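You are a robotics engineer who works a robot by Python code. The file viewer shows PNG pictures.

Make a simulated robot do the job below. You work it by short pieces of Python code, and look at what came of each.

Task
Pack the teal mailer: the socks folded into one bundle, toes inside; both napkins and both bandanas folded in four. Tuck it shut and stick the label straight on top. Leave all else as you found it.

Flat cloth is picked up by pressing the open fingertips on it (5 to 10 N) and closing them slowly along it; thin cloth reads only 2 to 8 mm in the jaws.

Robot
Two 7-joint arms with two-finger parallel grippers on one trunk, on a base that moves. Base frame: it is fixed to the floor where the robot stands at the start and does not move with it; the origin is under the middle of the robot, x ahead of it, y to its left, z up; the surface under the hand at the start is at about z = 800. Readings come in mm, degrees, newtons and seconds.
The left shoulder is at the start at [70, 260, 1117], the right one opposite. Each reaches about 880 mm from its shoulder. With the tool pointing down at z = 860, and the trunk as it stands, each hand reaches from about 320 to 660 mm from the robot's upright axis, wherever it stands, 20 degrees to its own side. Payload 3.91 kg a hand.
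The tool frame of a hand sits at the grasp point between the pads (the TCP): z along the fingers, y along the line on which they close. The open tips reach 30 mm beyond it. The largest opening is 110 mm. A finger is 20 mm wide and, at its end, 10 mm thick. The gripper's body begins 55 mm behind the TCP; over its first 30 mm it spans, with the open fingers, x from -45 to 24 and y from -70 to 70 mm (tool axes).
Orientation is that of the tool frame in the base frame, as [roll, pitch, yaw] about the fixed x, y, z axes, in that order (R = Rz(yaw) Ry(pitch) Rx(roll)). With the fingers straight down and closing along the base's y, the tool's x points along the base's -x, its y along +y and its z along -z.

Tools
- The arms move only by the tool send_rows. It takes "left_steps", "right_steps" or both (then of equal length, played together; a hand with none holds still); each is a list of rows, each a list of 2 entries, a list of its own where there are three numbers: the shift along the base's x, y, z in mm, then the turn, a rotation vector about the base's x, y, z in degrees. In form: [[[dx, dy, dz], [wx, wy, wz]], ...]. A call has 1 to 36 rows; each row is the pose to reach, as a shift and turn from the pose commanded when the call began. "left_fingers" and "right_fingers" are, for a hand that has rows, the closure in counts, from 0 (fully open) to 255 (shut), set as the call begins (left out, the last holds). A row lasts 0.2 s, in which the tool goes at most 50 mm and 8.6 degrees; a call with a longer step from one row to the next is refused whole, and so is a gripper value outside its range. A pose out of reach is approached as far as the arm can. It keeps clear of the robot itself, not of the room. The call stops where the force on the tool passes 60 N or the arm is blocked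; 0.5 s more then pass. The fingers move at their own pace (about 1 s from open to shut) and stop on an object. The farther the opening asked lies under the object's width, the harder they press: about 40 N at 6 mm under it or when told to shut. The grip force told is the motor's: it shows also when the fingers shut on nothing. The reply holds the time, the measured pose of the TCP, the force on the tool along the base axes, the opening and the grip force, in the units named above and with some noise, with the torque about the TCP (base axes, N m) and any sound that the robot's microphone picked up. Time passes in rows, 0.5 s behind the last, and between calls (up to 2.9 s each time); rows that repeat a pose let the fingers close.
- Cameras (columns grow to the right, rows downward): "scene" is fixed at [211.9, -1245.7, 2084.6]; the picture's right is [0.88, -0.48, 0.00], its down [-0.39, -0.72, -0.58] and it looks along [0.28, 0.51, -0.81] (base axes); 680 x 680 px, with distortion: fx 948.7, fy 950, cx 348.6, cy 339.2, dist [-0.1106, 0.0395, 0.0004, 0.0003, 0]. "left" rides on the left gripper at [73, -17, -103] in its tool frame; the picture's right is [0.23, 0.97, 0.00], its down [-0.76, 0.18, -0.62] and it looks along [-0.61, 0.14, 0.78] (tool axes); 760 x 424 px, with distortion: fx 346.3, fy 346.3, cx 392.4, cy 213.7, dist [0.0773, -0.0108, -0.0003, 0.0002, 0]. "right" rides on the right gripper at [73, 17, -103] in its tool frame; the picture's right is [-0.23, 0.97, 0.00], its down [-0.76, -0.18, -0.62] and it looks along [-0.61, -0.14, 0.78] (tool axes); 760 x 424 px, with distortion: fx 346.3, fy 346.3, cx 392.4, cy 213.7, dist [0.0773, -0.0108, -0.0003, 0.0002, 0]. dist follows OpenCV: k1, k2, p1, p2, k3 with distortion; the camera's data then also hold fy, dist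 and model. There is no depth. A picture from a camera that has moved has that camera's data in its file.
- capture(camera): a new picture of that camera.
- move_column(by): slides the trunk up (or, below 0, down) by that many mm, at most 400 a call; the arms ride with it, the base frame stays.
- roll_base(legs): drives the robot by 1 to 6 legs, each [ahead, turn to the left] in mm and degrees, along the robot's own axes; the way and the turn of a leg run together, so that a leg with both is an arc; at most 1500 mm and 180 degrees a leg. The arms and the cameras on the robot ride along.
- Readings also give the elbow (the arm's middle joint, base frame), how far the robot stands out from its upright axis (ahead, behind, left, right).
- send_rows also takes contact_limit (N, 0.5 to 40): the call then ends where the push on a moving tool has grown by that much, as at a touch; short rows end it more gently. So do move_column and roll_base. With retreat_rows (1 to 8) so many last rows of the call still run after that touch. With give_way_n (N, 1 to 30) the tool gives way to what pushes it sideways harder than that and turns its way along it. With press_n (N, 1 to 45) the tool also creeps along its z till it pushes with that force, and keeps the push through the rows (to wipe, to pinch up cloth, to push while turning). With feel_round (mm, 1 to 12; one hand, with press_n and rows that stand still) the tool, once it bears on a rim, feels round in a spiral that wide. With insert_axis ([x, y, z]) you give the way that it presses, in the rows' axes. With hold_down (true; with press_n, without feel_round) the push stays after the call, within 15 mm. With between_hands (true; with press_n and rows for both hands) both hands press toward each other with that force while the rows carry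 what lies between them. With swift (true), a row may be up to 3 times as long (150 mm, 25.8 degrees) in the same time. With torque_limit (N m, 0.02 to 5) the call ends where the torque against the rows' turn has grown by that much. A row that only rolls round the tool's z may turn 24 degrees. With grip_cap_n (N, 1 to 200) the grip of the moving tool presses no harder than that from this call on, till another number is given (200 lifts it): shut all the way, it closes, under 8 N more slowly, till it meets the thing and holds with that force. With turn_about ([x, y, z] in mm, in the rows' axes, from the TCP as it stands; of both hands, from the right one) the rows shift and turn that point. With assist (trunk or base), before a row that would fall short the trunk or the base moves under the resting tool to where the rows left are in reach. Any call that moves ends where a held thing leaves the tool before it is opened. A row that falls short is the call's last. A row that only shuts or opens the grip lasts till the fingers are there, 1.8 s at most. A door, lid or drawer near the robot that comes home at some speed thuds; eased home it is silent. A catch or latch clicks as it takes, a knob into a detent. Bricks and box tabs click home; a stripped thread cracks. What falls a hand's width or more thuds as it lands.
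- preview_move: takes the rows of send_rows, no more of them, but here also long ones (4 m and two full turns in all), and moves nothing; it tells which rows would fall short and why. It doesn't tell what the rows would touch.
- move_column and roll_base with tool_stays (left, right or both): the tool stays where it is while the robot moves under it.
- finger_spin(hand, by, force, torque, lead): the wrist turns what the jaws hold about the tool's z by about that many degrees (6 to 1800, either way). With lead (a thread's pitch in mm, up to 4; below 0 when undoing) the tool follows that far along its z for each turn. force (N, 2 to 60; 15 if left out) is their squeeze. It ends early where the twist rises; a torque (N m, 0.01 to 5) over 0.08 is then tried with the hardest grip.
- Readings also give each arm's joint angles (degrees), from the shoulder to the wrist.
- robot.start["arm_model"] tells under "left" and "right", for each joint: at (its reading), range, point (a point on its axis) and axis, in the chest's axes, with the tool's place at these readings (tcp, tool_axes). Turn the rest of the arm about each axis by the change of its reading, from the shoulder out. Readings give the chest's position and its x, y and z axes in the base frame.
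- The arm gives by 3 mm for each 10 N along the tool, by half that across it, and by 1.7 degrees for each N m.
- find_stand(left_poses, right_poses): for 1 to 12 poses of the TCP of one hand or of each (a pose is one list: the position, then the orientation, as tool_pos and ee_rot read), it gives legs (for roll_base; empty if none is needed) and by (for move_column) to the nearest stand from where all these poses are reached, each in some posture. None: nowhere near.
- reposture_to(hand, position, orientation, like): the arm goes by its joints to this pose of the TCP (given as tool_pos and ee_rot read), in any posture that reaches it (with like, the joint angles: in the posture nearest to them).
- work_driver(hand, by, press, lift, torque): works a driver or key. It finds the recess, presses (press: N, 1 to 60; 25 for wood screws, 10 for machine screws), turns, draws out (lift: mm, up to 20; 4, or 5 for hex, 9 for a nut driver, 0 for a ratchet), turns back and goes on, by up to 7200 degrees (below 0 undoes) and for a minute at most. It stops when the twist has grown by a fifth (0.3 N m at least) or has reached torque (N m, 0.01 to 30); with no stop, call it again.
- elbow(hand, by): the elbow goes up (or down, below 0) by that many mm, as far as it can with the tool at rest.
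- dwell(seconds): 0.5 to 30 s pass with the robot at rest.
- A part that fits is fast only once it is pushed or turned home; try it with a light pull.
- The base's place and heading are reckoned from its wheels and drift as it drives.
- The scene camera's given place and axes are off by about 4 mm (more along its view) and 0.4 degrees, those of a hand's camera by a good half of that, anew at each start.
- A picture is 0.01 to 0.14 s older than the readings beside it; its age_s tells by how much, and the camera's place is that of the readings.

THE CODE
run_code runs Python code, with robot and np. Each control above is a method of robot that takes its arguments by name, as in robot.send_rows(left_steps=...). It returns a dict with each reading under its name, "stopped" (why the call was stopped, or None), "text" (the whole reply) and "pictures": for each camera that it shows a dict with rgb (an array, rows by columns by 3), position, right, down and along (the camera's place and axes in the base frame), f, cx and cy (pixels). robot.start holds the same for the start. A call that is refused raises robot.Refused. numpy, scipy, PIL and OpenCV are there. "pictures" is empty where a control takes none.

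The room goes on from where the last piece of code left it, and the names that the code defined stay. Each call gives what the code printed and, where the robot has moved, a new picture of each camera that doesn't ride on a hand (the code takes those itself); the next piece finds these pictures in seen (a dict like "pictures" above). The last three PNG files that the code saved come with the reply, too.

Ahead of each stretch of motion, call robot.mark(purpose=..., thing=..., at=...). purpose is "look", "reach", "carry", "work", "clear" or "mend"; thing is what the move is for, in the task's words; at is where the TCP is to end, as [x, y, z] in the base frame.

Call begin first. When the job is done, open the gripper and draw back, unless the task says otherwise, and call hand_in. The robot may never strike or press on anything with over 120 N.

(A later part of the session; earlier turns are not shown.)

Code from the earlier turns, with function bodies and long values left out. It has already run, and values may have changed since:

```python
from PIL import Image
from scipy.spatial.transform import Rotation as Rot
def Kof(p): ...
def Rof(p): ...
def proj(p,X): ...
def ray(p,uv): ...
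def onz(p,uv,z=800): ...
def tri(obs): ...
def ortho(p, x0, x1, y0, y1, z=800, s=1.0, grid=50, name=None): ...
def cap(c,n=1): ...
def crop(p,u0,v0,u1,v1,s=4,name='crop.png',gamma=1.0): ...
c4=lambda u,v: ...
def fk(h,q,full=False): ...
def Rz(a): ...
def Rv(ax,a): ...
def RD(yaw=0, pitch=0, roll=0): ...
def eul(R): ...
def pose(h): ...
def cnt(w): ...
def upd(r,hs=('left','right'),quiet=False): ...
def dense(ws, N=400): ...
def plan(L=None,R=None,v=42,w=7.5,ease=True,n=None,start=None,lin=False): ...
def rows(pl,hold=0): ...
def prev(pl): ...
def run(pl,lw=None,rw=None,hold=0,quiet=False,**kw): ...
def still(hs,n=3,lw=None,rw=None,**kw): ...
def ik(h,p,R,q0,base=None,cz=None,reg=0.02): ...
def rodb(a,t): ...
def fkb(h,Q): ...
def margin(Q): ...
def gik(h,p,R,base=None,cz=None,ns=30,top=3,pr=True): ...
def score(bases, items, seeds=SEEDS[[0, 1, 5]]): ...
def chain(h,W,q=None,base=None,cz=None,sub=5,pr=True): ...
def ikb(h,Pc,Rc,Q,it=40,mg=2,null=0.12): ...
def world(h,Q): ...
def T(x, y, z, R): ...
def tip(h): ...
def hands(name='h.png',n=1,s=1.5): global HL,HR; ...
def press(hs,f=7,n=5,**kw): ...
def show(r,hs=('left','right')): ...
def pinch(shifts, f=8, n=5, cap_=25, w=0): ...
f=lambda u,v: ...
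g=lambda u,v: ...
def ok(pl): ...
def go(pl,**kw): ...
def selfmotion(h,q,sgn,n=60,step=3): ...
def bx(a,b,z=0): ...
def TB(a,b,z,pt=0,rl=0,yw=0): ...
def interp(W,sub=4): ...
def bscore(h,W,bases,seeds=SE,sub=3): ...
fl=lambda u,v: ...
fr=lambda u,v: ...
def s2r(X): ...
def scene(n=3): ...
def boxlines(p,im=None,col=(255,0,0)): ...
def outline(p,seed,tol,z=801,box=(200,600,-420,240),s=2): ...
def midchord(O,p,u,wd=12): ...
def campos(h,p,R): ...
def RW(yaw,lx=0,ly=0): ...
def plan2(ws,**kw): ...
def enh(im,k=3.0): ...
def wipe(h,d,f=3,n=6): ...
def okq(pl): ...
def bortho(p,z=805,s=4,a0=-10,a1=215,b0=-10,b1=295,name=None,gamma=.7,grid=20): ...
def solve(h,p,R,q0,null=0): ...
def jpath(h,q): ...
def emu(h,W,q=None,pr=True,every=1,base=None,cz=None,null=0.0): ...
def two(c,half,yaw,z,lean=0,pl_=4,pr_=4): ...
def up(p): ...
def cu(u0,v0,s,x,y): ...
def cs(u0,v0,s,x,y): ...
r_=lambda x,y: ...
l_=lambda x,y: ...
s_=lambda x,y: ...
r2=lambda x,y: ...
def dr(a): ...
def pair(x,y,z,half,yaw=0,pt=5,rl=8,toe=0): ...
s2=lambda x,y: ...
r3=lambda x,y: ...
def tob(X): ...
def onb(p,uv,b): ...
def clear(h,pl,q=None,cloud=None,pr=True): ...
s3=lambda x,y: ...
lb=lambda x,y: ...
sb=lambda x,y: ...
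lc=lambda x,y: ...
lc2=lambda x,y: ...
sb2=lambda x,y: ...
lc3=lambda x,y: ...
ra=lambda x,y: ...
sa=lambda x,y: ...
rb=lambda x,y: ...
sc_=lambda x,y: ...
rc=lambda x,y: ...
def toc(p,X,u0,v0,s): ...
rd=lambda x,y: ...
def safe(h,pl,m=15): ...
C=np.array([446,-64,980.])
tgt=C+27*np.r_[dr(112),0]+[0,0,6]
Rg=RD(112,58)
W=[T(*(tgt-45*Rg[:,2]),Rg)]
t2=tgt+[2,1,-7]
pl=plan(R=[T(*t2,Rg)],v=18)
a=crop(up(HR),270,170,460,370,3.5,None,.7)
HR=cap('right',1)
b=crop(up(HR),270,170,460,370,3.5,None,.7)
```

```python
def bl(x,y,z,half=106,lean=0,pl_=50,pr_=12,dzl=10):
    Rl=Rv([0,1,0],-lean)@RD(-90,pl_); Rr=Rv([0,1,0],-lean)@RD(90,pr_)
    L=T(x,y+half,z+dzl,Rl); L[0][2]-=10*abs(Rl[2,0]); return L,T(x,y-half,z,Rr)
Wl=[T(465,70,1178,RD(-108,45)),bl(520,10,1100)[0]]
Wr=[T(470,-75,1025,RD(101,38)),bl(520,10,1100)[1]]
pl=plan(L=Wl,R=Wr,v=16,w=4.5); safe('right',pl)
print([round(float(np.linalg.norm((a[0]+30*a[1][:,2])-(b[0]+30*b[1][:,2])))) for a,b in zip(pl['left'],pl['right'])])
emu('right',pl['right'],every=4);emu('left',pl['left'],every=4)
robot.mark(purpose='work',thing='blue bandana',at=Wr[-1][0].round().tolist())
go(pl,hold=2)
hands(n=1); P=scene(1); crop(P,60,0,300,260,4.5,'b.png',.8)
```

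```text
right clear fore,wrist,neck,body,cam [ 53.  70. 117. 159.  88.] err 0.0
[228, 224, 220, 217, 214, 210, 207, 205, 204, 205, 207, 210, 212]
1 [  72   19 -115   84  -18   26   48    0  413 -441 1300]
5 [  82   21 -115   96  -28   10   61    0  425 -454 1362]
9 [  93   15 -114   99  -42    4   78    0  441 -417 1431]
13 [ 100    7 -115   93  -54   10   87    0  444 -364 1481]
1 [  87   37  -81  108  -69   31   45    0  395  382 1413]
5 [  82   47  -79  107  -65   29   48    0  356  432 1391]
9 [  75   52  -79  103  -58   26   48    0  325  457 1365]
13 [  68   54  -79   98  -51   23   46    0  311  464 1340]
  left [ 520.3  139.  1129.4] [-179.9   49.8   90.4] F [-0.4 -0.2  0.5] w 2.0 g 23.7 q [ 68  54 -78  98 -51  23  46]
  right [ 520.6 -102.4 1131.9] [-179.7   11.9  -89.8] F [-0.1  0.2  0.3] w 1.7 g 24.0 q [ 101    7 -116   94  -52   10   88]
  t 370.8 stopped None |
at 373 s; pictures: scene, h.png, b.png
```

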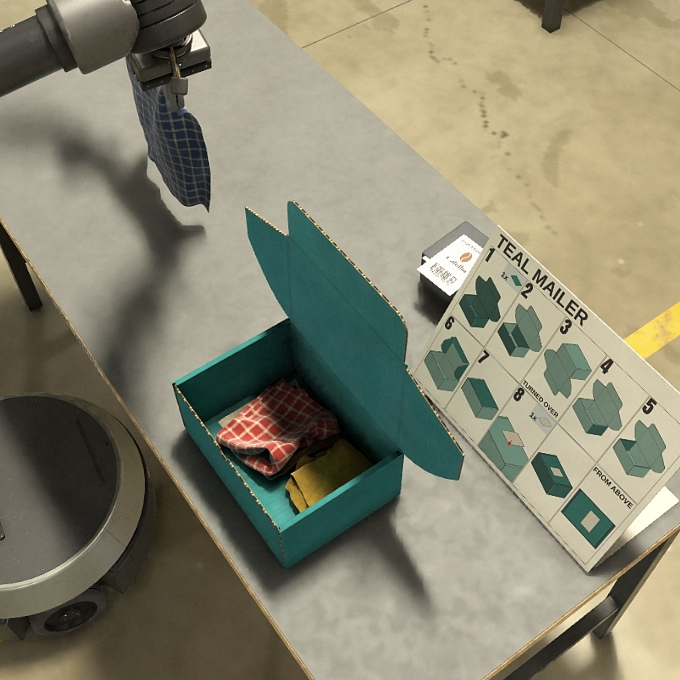

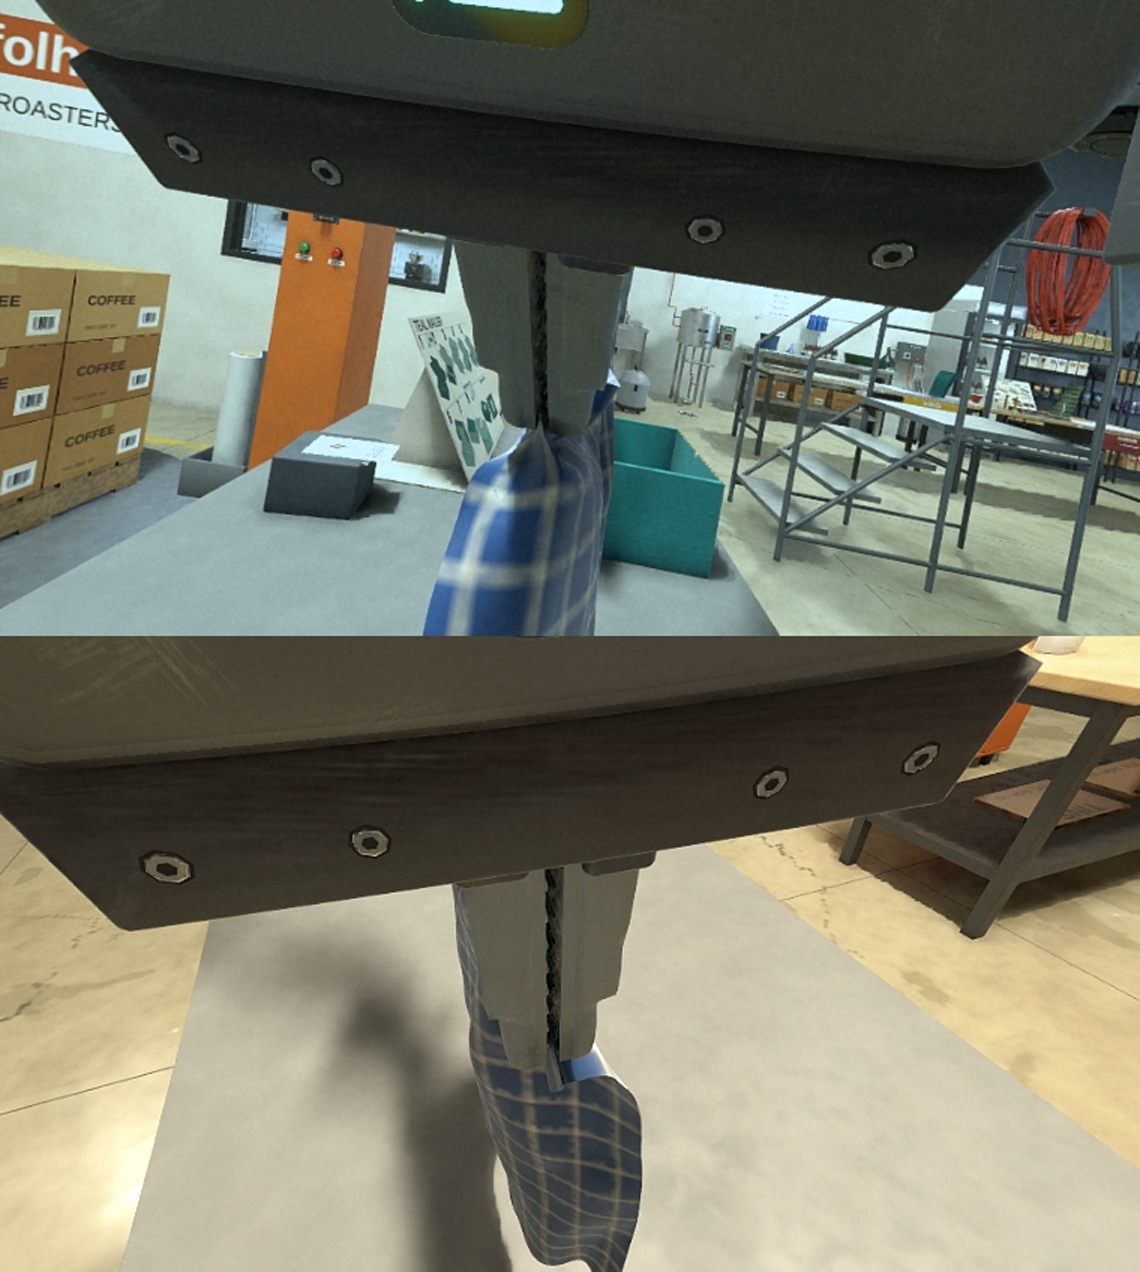

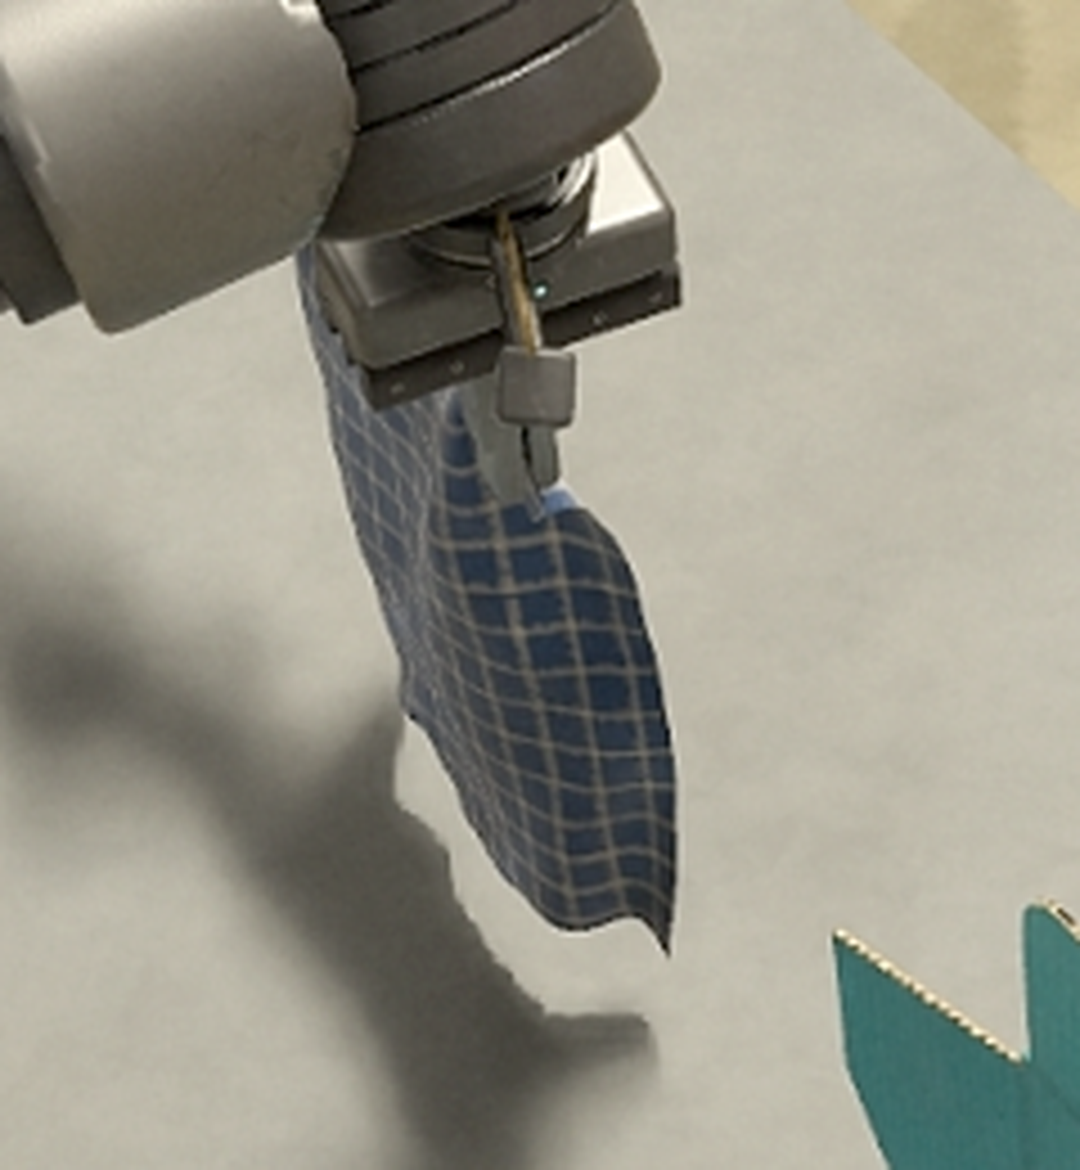

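```python
w=bl(385,-60,1085,107,0,72,-8)
pl=plan2([w],v=16,w=4); safe('right',pl)
emu('right',pl['right'],every=3);emu('left',pl['left'],every=3); print(okq(pl))
seq=[bl(350,-70,1055,107,-4,72,-8),bl(390,-70,1005,107,-12,70,-6),bl(470,-70,935,107,-16,62,-2),bl(440,-70,915,107,8,52,2),bl(385,-70,870,107,26,40,4),bl(345,-70,815,107,36,28,4)]
E=emu('right',pl['right'],pr=False)[-1,:7];F=emu('left',pl['left'],pr=False)[-1,:7]
emu('right',interp([w[1]]+[s[1] for s in seq],4),q=E,every=4);emu('left',interp([w[0]]+[s[0] for s in seq],4),q=F,every=4);
```

```text
right clear fore,wrist,neck,body,cam [238. 216. 213. 192. 161.] err 0.0
1 [ 102    7 -116   95  -53    9   89    0  443 -362 1488]
4 [ 103    6 -117  104  -57    6   96    0  441 -356 1496]
7 [ 104    4 -118  111  -61    4  104    0  441 -342 1502]
10 [ 104    1 -119  119  -65    2  114    0  440 -322 1504]
11 [ 104    0 -119  120  -66    2  115    0  440 -318 1504]
1 [  67   54  -78   99  -49   23   47    0  305  467 1335]
4 [  59   58  -76  107  -41   22   48    0  277  481 1315]
7 [  52   60  -75  113  -32   21   47    0  252  489 1297]
10 [  44   61  -76  117  -24   21   45    0  230  493 1279]
11 [  43   61  -76  117  -23   21   44    0  227  493 1276]
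OK
1 [ 104    0 -119  120  -66    2  115    0  440 -318 1504]
5 [ 100    0 -121  122  -64    0  117    0  445 -321 1473]
9 [  93    3 -124  104  -60    8   97    0  448 -340 1429]
13 [  85    0 -131   74  -55   20   76    0  444 -322 1372]
17 [  83    6 -131  102  -48  -22   91    0  442 -363 1361]
21 [  72    1 -139  109  -50  -58  104    0  421 -333 1284]
25 [  58   -3 -144  100  -51  -76  107    0  375 -308 1204]
1 [  43   61  -76  117  -23   21   44    0  227  493 1276]
5 [  38   60  -78  118  -21   19   43    0  217  490 1260]
9 [  41   52  -80  103  -26   27   46    0  249  459 1238]
13 [  50   39  -86   76  -36   35   43    0  320  389 1226]
17 [  45   46  -87   96  -24    7   29    0  281  426 1225]
21 [  32   47  -91  108   -4  -21    6    0  226  433 1188]
25 [  18   41  -94  104   23  -33  -20    0  171  400 1133]
at 373 s; pictures: scene
```

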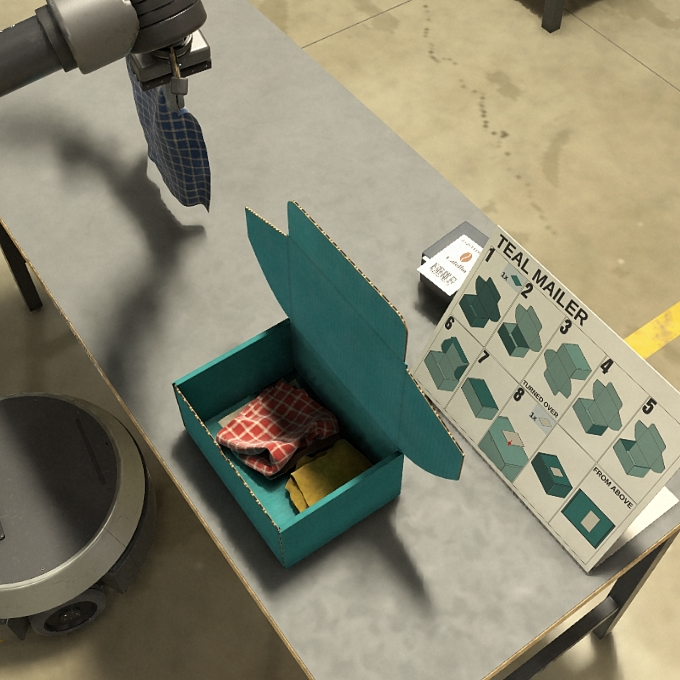

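```python
w=bl(365,-70,1085,107.5,0,72,-8)
pl=plan2([w],v=15,w=4); safe('right',pl)
robot.mark(purpose='work',thing='blue bandana',at=w[1][0].round().tolist())
go(pl,hold=2)
hands(n=1); P=scene(1); crop(P,20,60,220,330,4.5,'b.png',.8)
```

```text
right clear fore,wrist,neck,body,cam [238. 215. 211. 190. 161.] err 0.0
  left [ 364.6   65.8 1104.8] [179.5  72.2  89.6] F [-0.1 -0.2  0.6] w 2.0 g 24.1 q [ 42  61 -78 121 -21  18  44]
  right [ 364.3 -173.3 1115.6] [179.8  -8.1 -90.2] F [-0.6 -0.7  0.4] w 1.7 g 24.3 q [ 104    1 -118  125  -66    0  120]
  t 376.2 stopped None |
at 378 s; pictures: scene, h.png, b.png
```

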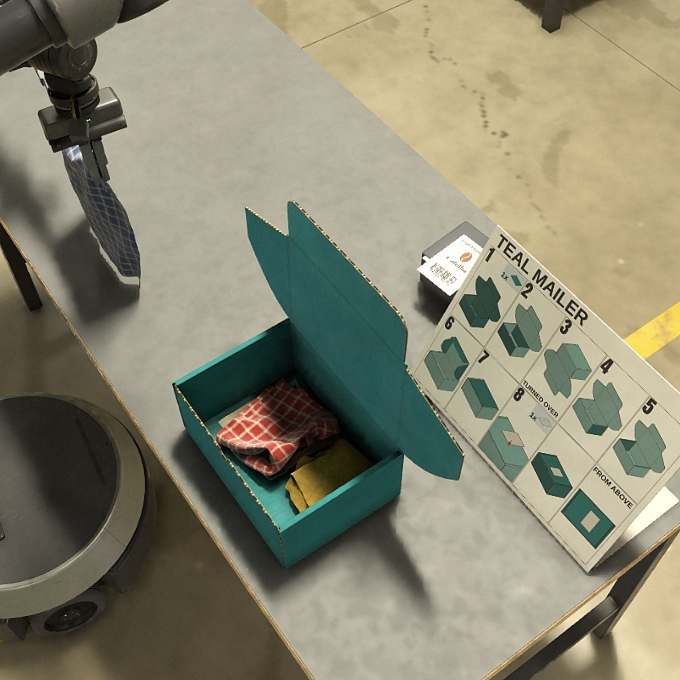

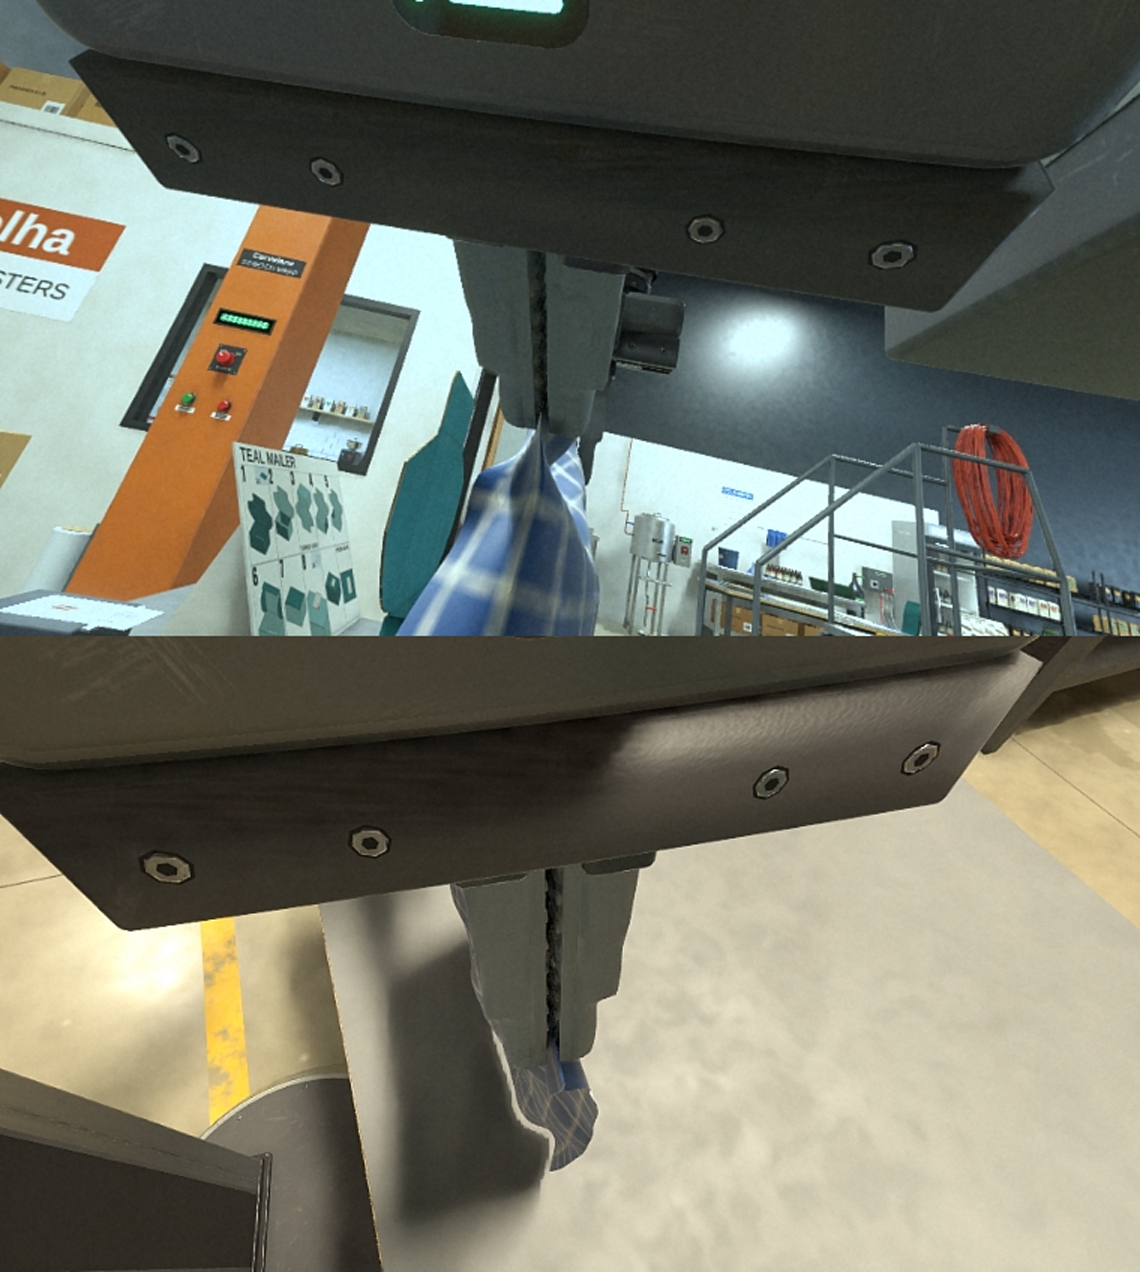

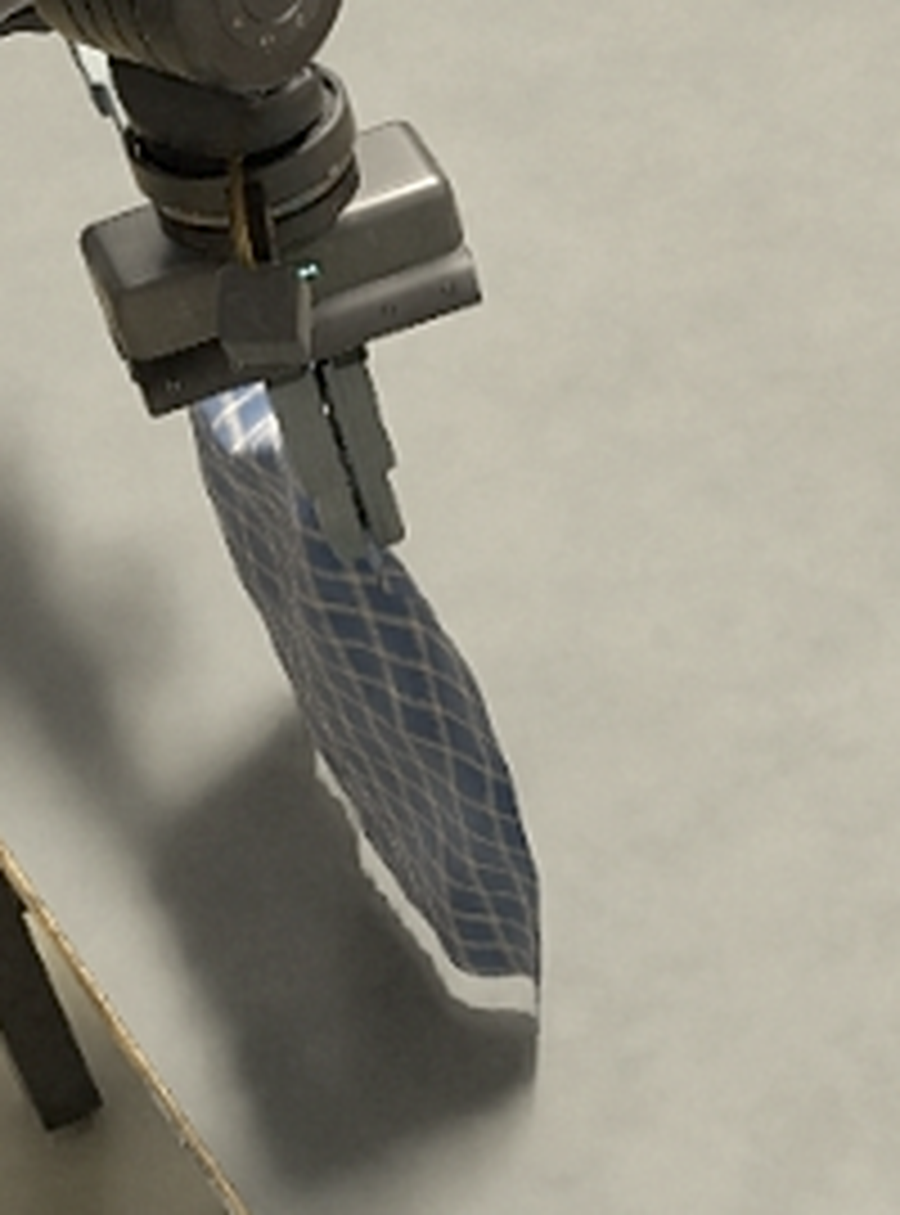

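```python
X_,r_=tri([(P,cs(20,60,4.5,539,1022)),(HR,fr(552,1170))]); print(X_,r_)
hz=1085-(X_[2]-802); print('touch at',hz)
seq=[bl(368,-66,hz+6,107.5,-3,72,-8),bl(398,-72,hz-22,107.5,-9,72,-8),bl(450,-82,hz-70,107.5,-14,68,-6),bl(505,-90,hz-118,107.5,-14,62,-3)]
pl=plan2(seq,v=17,w=4); safe('right',pl)
if 1020<hz<1080:
    go(pl)
    hands(n=2); P=scene(3); ortho(P,280,600,-280,140,z=803,s=2.6,name='o.png')
```

```text
[ 372.8 -180.   827.1] [array([-0.2,  0.1]), array([-0.3,  0.1])]
touch at 1059.8850626026551
right clear fore,wrist,neck,body,cam [106.  88.  94. 112.  38.] err 0.0
  left [508.2  44.4 965.4] [-151.6   58.6  114.8] F [-0.3 -0.5  0.7] w 2.0 g 23.9 q [ 54  34 -87  70 -37  36  43]
  right [ 511.9 -195.3  971.7] [166.5  -2.8 -89.4] F [-0.5  0.   0.7] w 1.7 g 24.5 q [  84    2 -127   69  -60   19   69]
  t 381.7 stopped None |
at 382 s; pictures: scene, h.png, o.png
```

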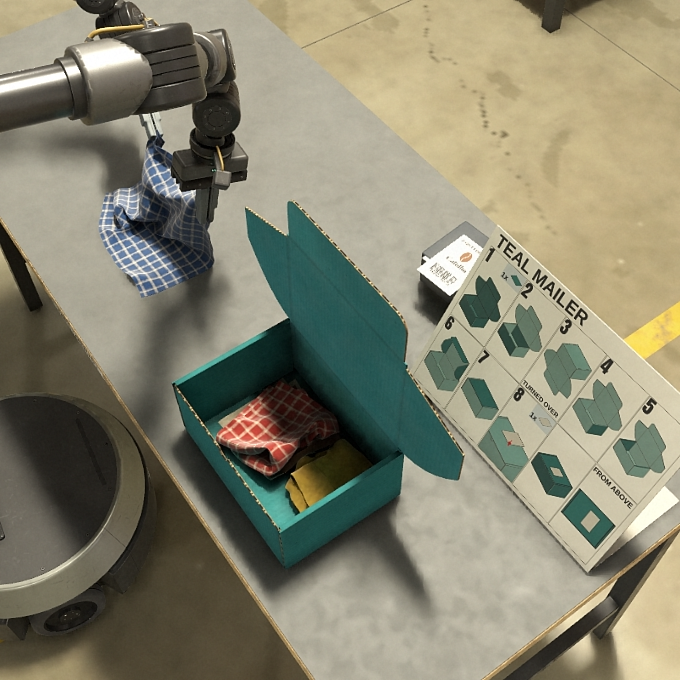

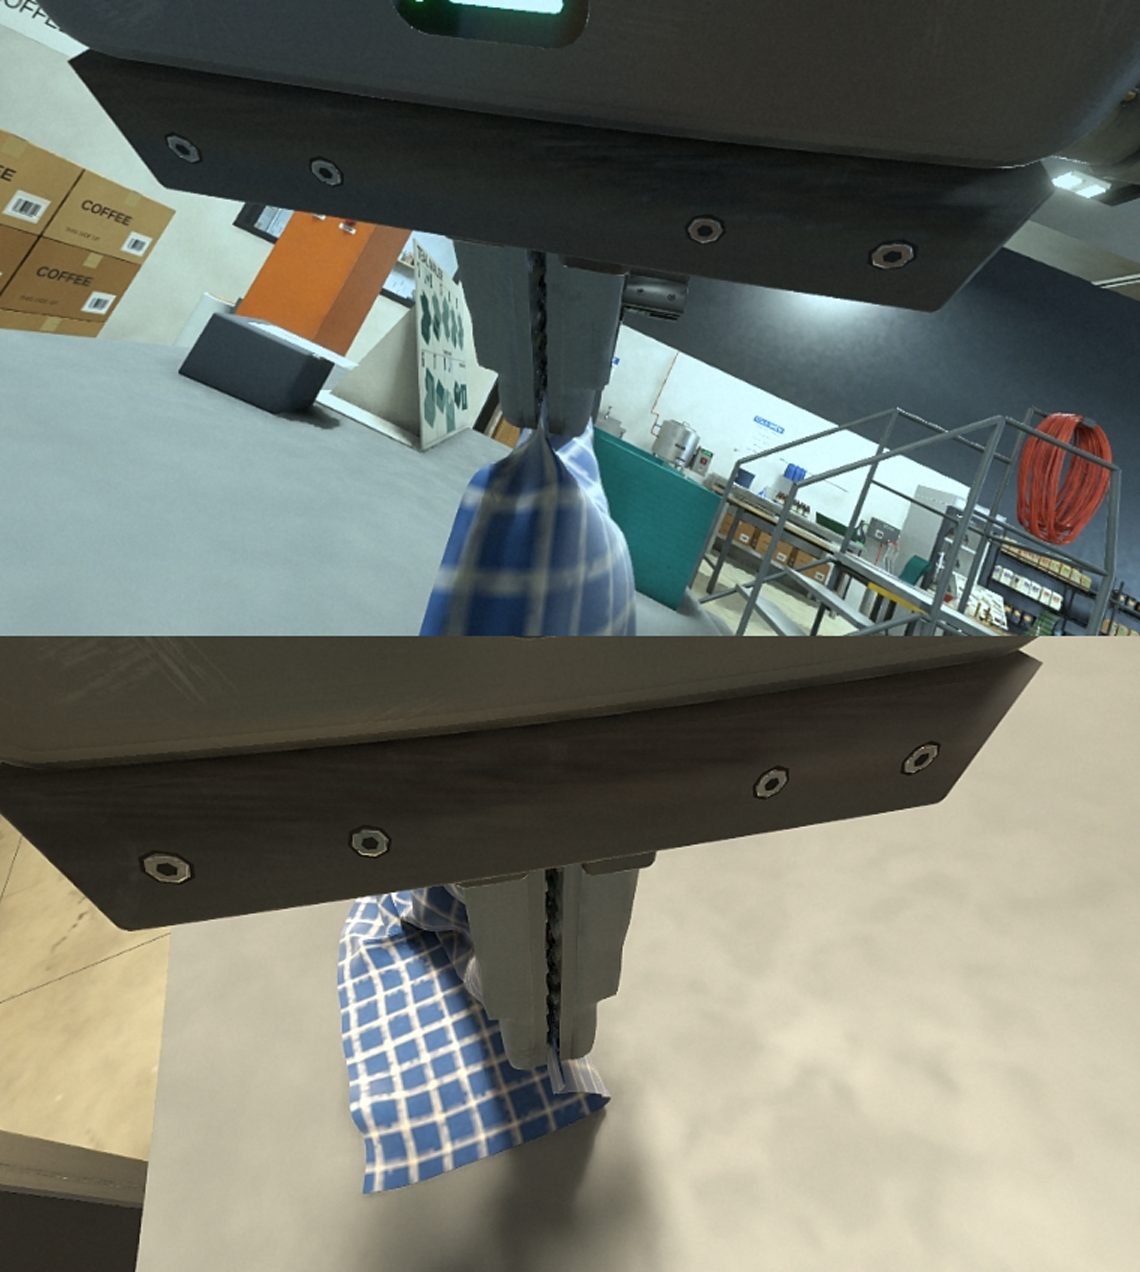

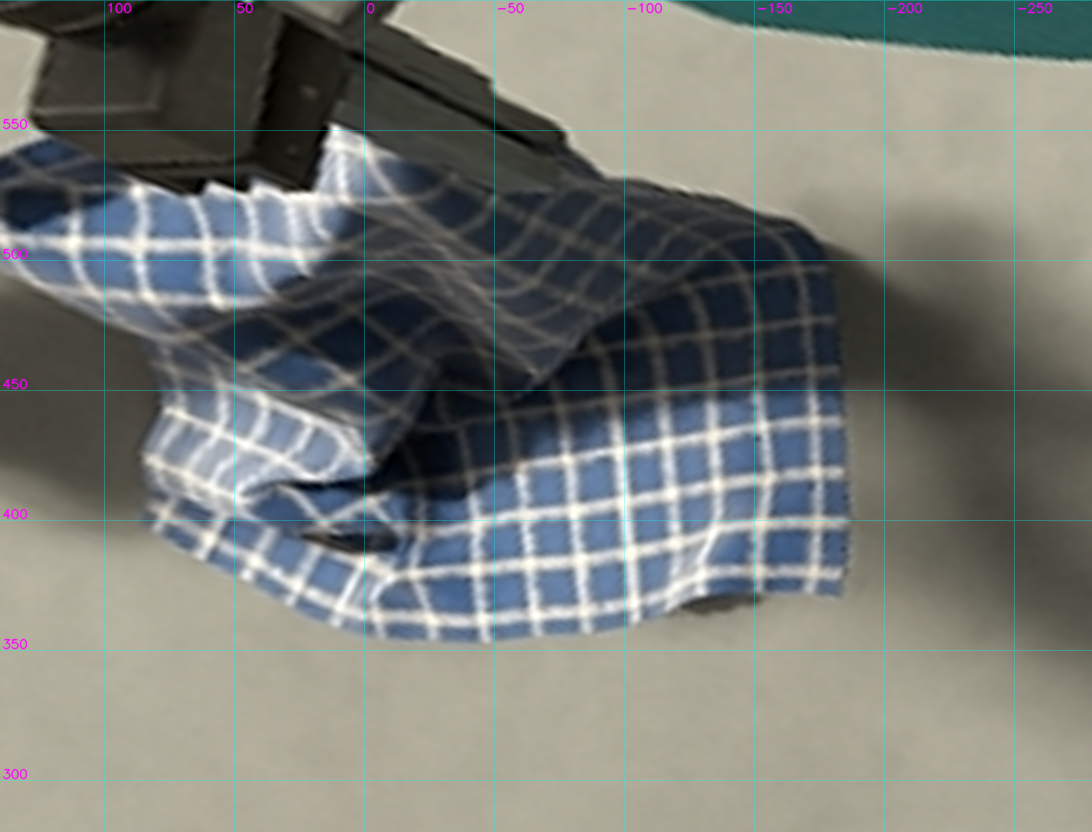

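```python
seq=[bl(545,-72,938,108.5,-14,62,-3),bl(590,-55,925,108.5,-14,60,-3)]
pl=plan2(seq,v=16,w=4); safe('right',pl); print(emu('right',pl['right'],pr=False)[-1].round(),emu('left',pl['left'],pr=False)[-1].round())
go(pl)
hands(n=2); P=scene(3); ortho(P,340,660,-240,180,z=803,s=2.6,name='o.png')
```

```text
right clear fore,wrist,neck,body,cam [109.  93.  99. 117.  42.] err 33.4
[  82.  -12. -146.   42.  -47.   45.   70.   33.  428. -248. 1348.] [  62.   18. -104.   31.  -36.   64.   39.    0.  396.  266. 1244.]
PREVIEW: right hand would fall short: row 6, 7 (row 6: joint 3 at its end (1 is at the shoulder); short by 13.0 mm and 0.0 degrees; another posture of the arm reaches the last pose; with assist the robot looks for a place from which the rows are in reach)
Traceback (most recent call last):
  File "code150", line 3, in <module>
    go(pl)
    ~~^^^^
  File "code24", line 10, in go
    if not ok(pl): raise RuntimeError('not in reach')
                   ^^^^^^^^^^^^^^^^^^^^^^^^^^^^^^^^^^
RuntimeError: not in reach
at 382 s; pictures: scene
```

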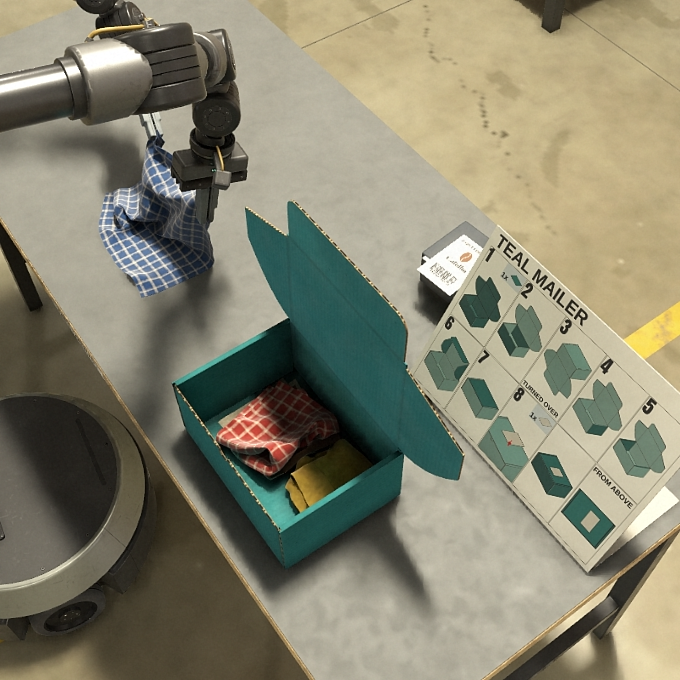

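```python
seq=[bl(548,-74,936,108.5,-7,62,0),bl(592,-58,922,108.5,0,60,2)]
pl=plan2(seq,v=16,w=4); safe('right',pl); print(emu('right',pl['right'],pr=False)[-1].round(),emu('left',pl['left'],pr=False)[-1].round())
go(pl)
hands(n=2); P=scene(3); ortho(P,340,660,-240,180,z=803,s=2.6,name='o.png')
```

```text
right clear fore,wrist,neck,body,cam [107.  90.  97. 115.  40.] err 0.0
[  81.   -2. -129.   55.  -51.   14.   64.    0.  439. -308. 1348.] [  59.   26.  -94.   47.  -31.   47.   30.    0.  375.  316. 1239.]
  left [592.3  76.2 946.7] [179.7  60.1  89.8] F [-0.5 -0.3  0.5] w 2.0 g 23.9 q [ 58  26 -94  47 -32  47  30]
  right [ 592.8 -167.6  952.5] [179.7   1.9 -90. ] F [-0.4  0.   0. ] w 1.7 g 24.6 q [  80   -1 -125   54  -54   12   62]
  t 383.9 stopped None |
at 384 s; pictures: scene, h.png, o.png
```

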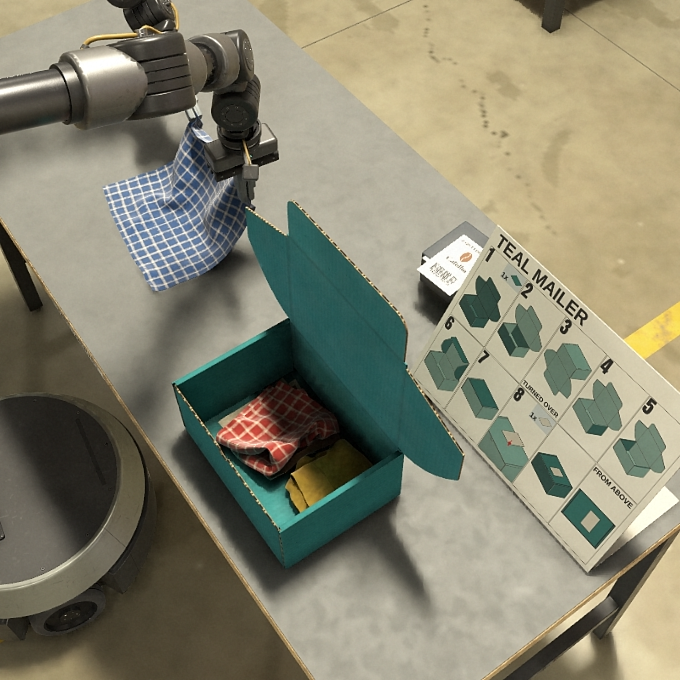

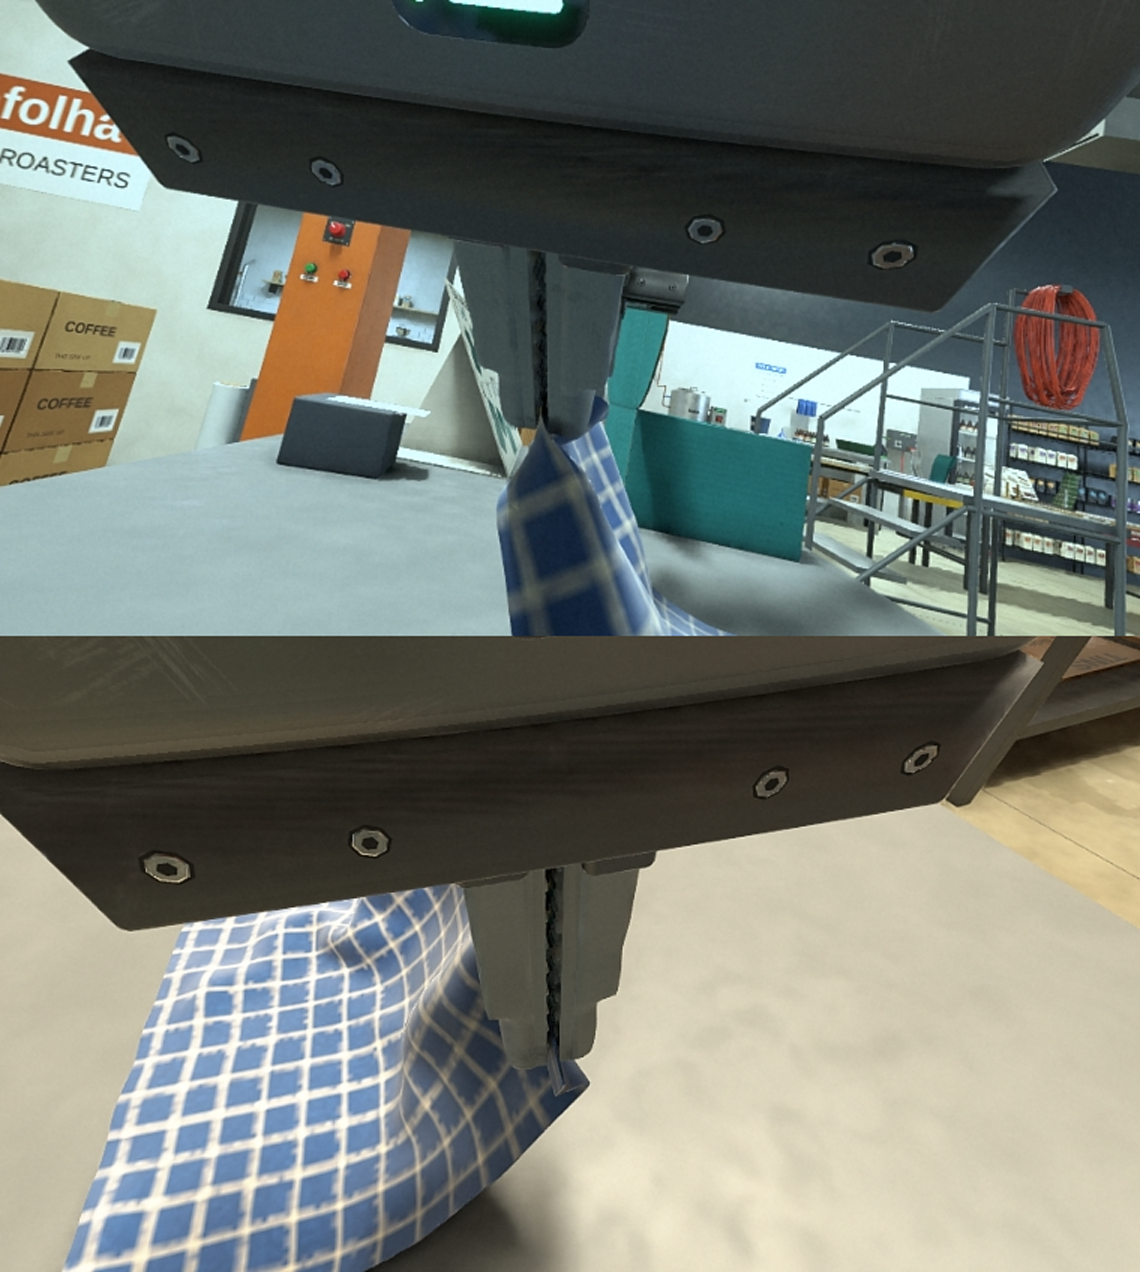

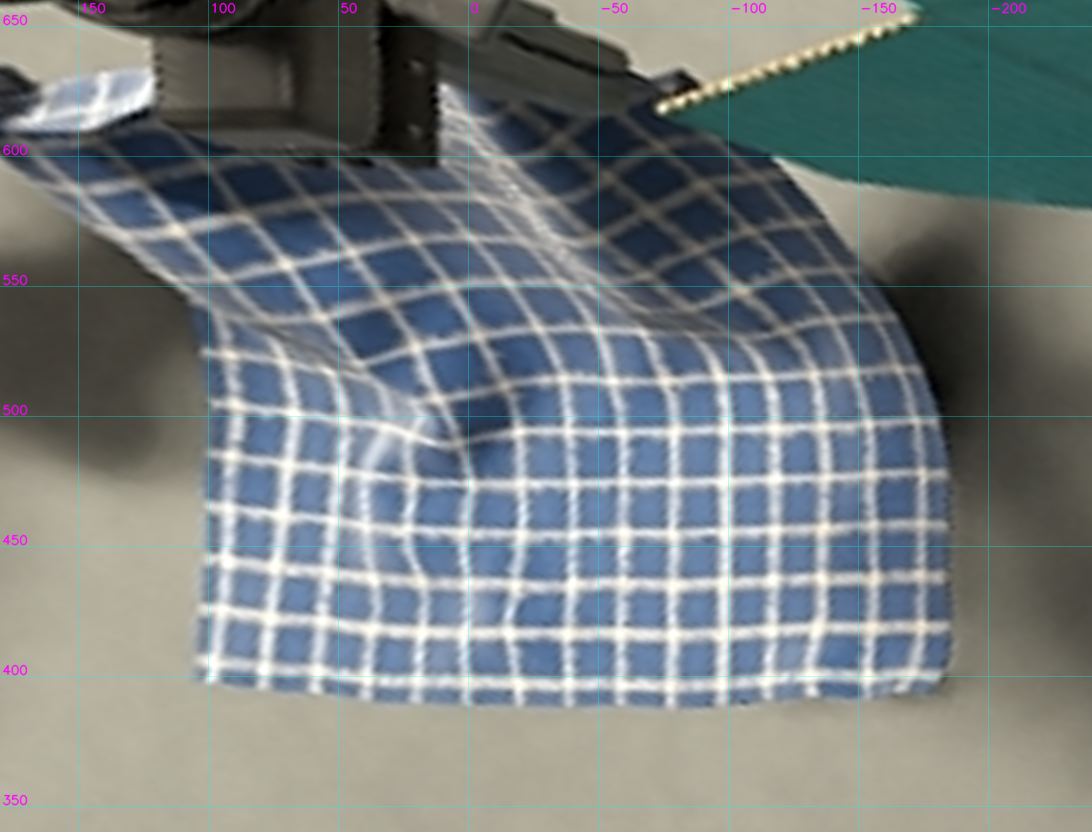

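```python
Rlf=RW(-176,4,-40)
from scipy.spatial.transform import Slerp
sl=Slerp([0,1],Rot.from_matrix([pose('left')[1],Rlf]))
def Tm(x,y,z,R): return (np.array([x,y,z],float)-30*R[:,2],R)
arc=[(545,926,.15,8),(495,916,.4,18),(455,884,.65,27),(429,845,.87,34),(419,817,1,38)]
Wl=[Tm(x-3,55,z+(6 if f<.9 else 0),sl(f).as_matrix()) for x,z,f,ln in arc]
Wr=[Tm(x,-163,z,Rv([0,1,0],-ln)@RD(90,0)) for x,z,f,ln in arc]
pl=plan(L=Wl,R=Wr,v=18,w=5.5); safe('right',pl)
emu('right',pl['right'],every=4);emu('left',pl['left'],every=4)
print([round(min((p+R@np.array(c))[2] for c in ([100,-39,-85],[100,5,-85],[24,70,-55],[24,-70,-55]))) for p,R in pl['left']])
go(pl)
hands(n=2); P=scene(3); ortho(P,320,600,-240,180,z=805,s=2.6,name='o.png')
```

```text
right clear fore,wrist,neck,body,cam [110. 111. 121. 137.  61.] err 0.0
1 [  80    0 -124   59  -54    8   64    0  439 -319 1346]
5 [  81    5 -123   86  -54  -19   81    0  441 -353 1350]
9 [  78    5 -126   97  -55  -38   91    0  435 -350 1326]
13 [  70    1 -131   99  -55  -55   98    0  418 -331 1278]
17 [  62   -2 -139   92  -49  -67   98    0  391 -309 1228]
18 [  61   -3 -140   91  -47  -67   98    0  388 -305 1223]
1 [  58   28  -94   51  -32   45   28    0  370  327 1240]
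5 [  58   37  -97   72  -28   32   14    0  346  380 1252]
9 [  59   40 -103   83  -24   21   -3    0  338  397 1261]
13 [  58   40 -110   88  -18   11  -23    0  332  397 1252]
17 [  54   37 -115   86  -10    3  -45    0  326  383 1228]
18 [  53   37 -116   85   -9    3  -47    0  325  380 1223]
[903, 904, 905, 906, 908, 909, 910, 912, 911, 909, 903, 895, 886, 878, 868, 857, 844, 837]
  left [413.7  73.7 839.9] [140.1  -1.1   4.3] F [-0.3  0.1  0.8] w 2.0 g 24.2 q [  54   36 -117   86   -8    2  -47]
  right [ 400.6 -163.7  840.8] [-142.1    0.2  -89.9] F [-0.4 -0.9  0.1] w 1.7 g 24.9 q [  59    2 -134   92  -42  -70   85]
  t 388.1 stopped None |
at 388 s; pictures: scene, h.png, o.png
```

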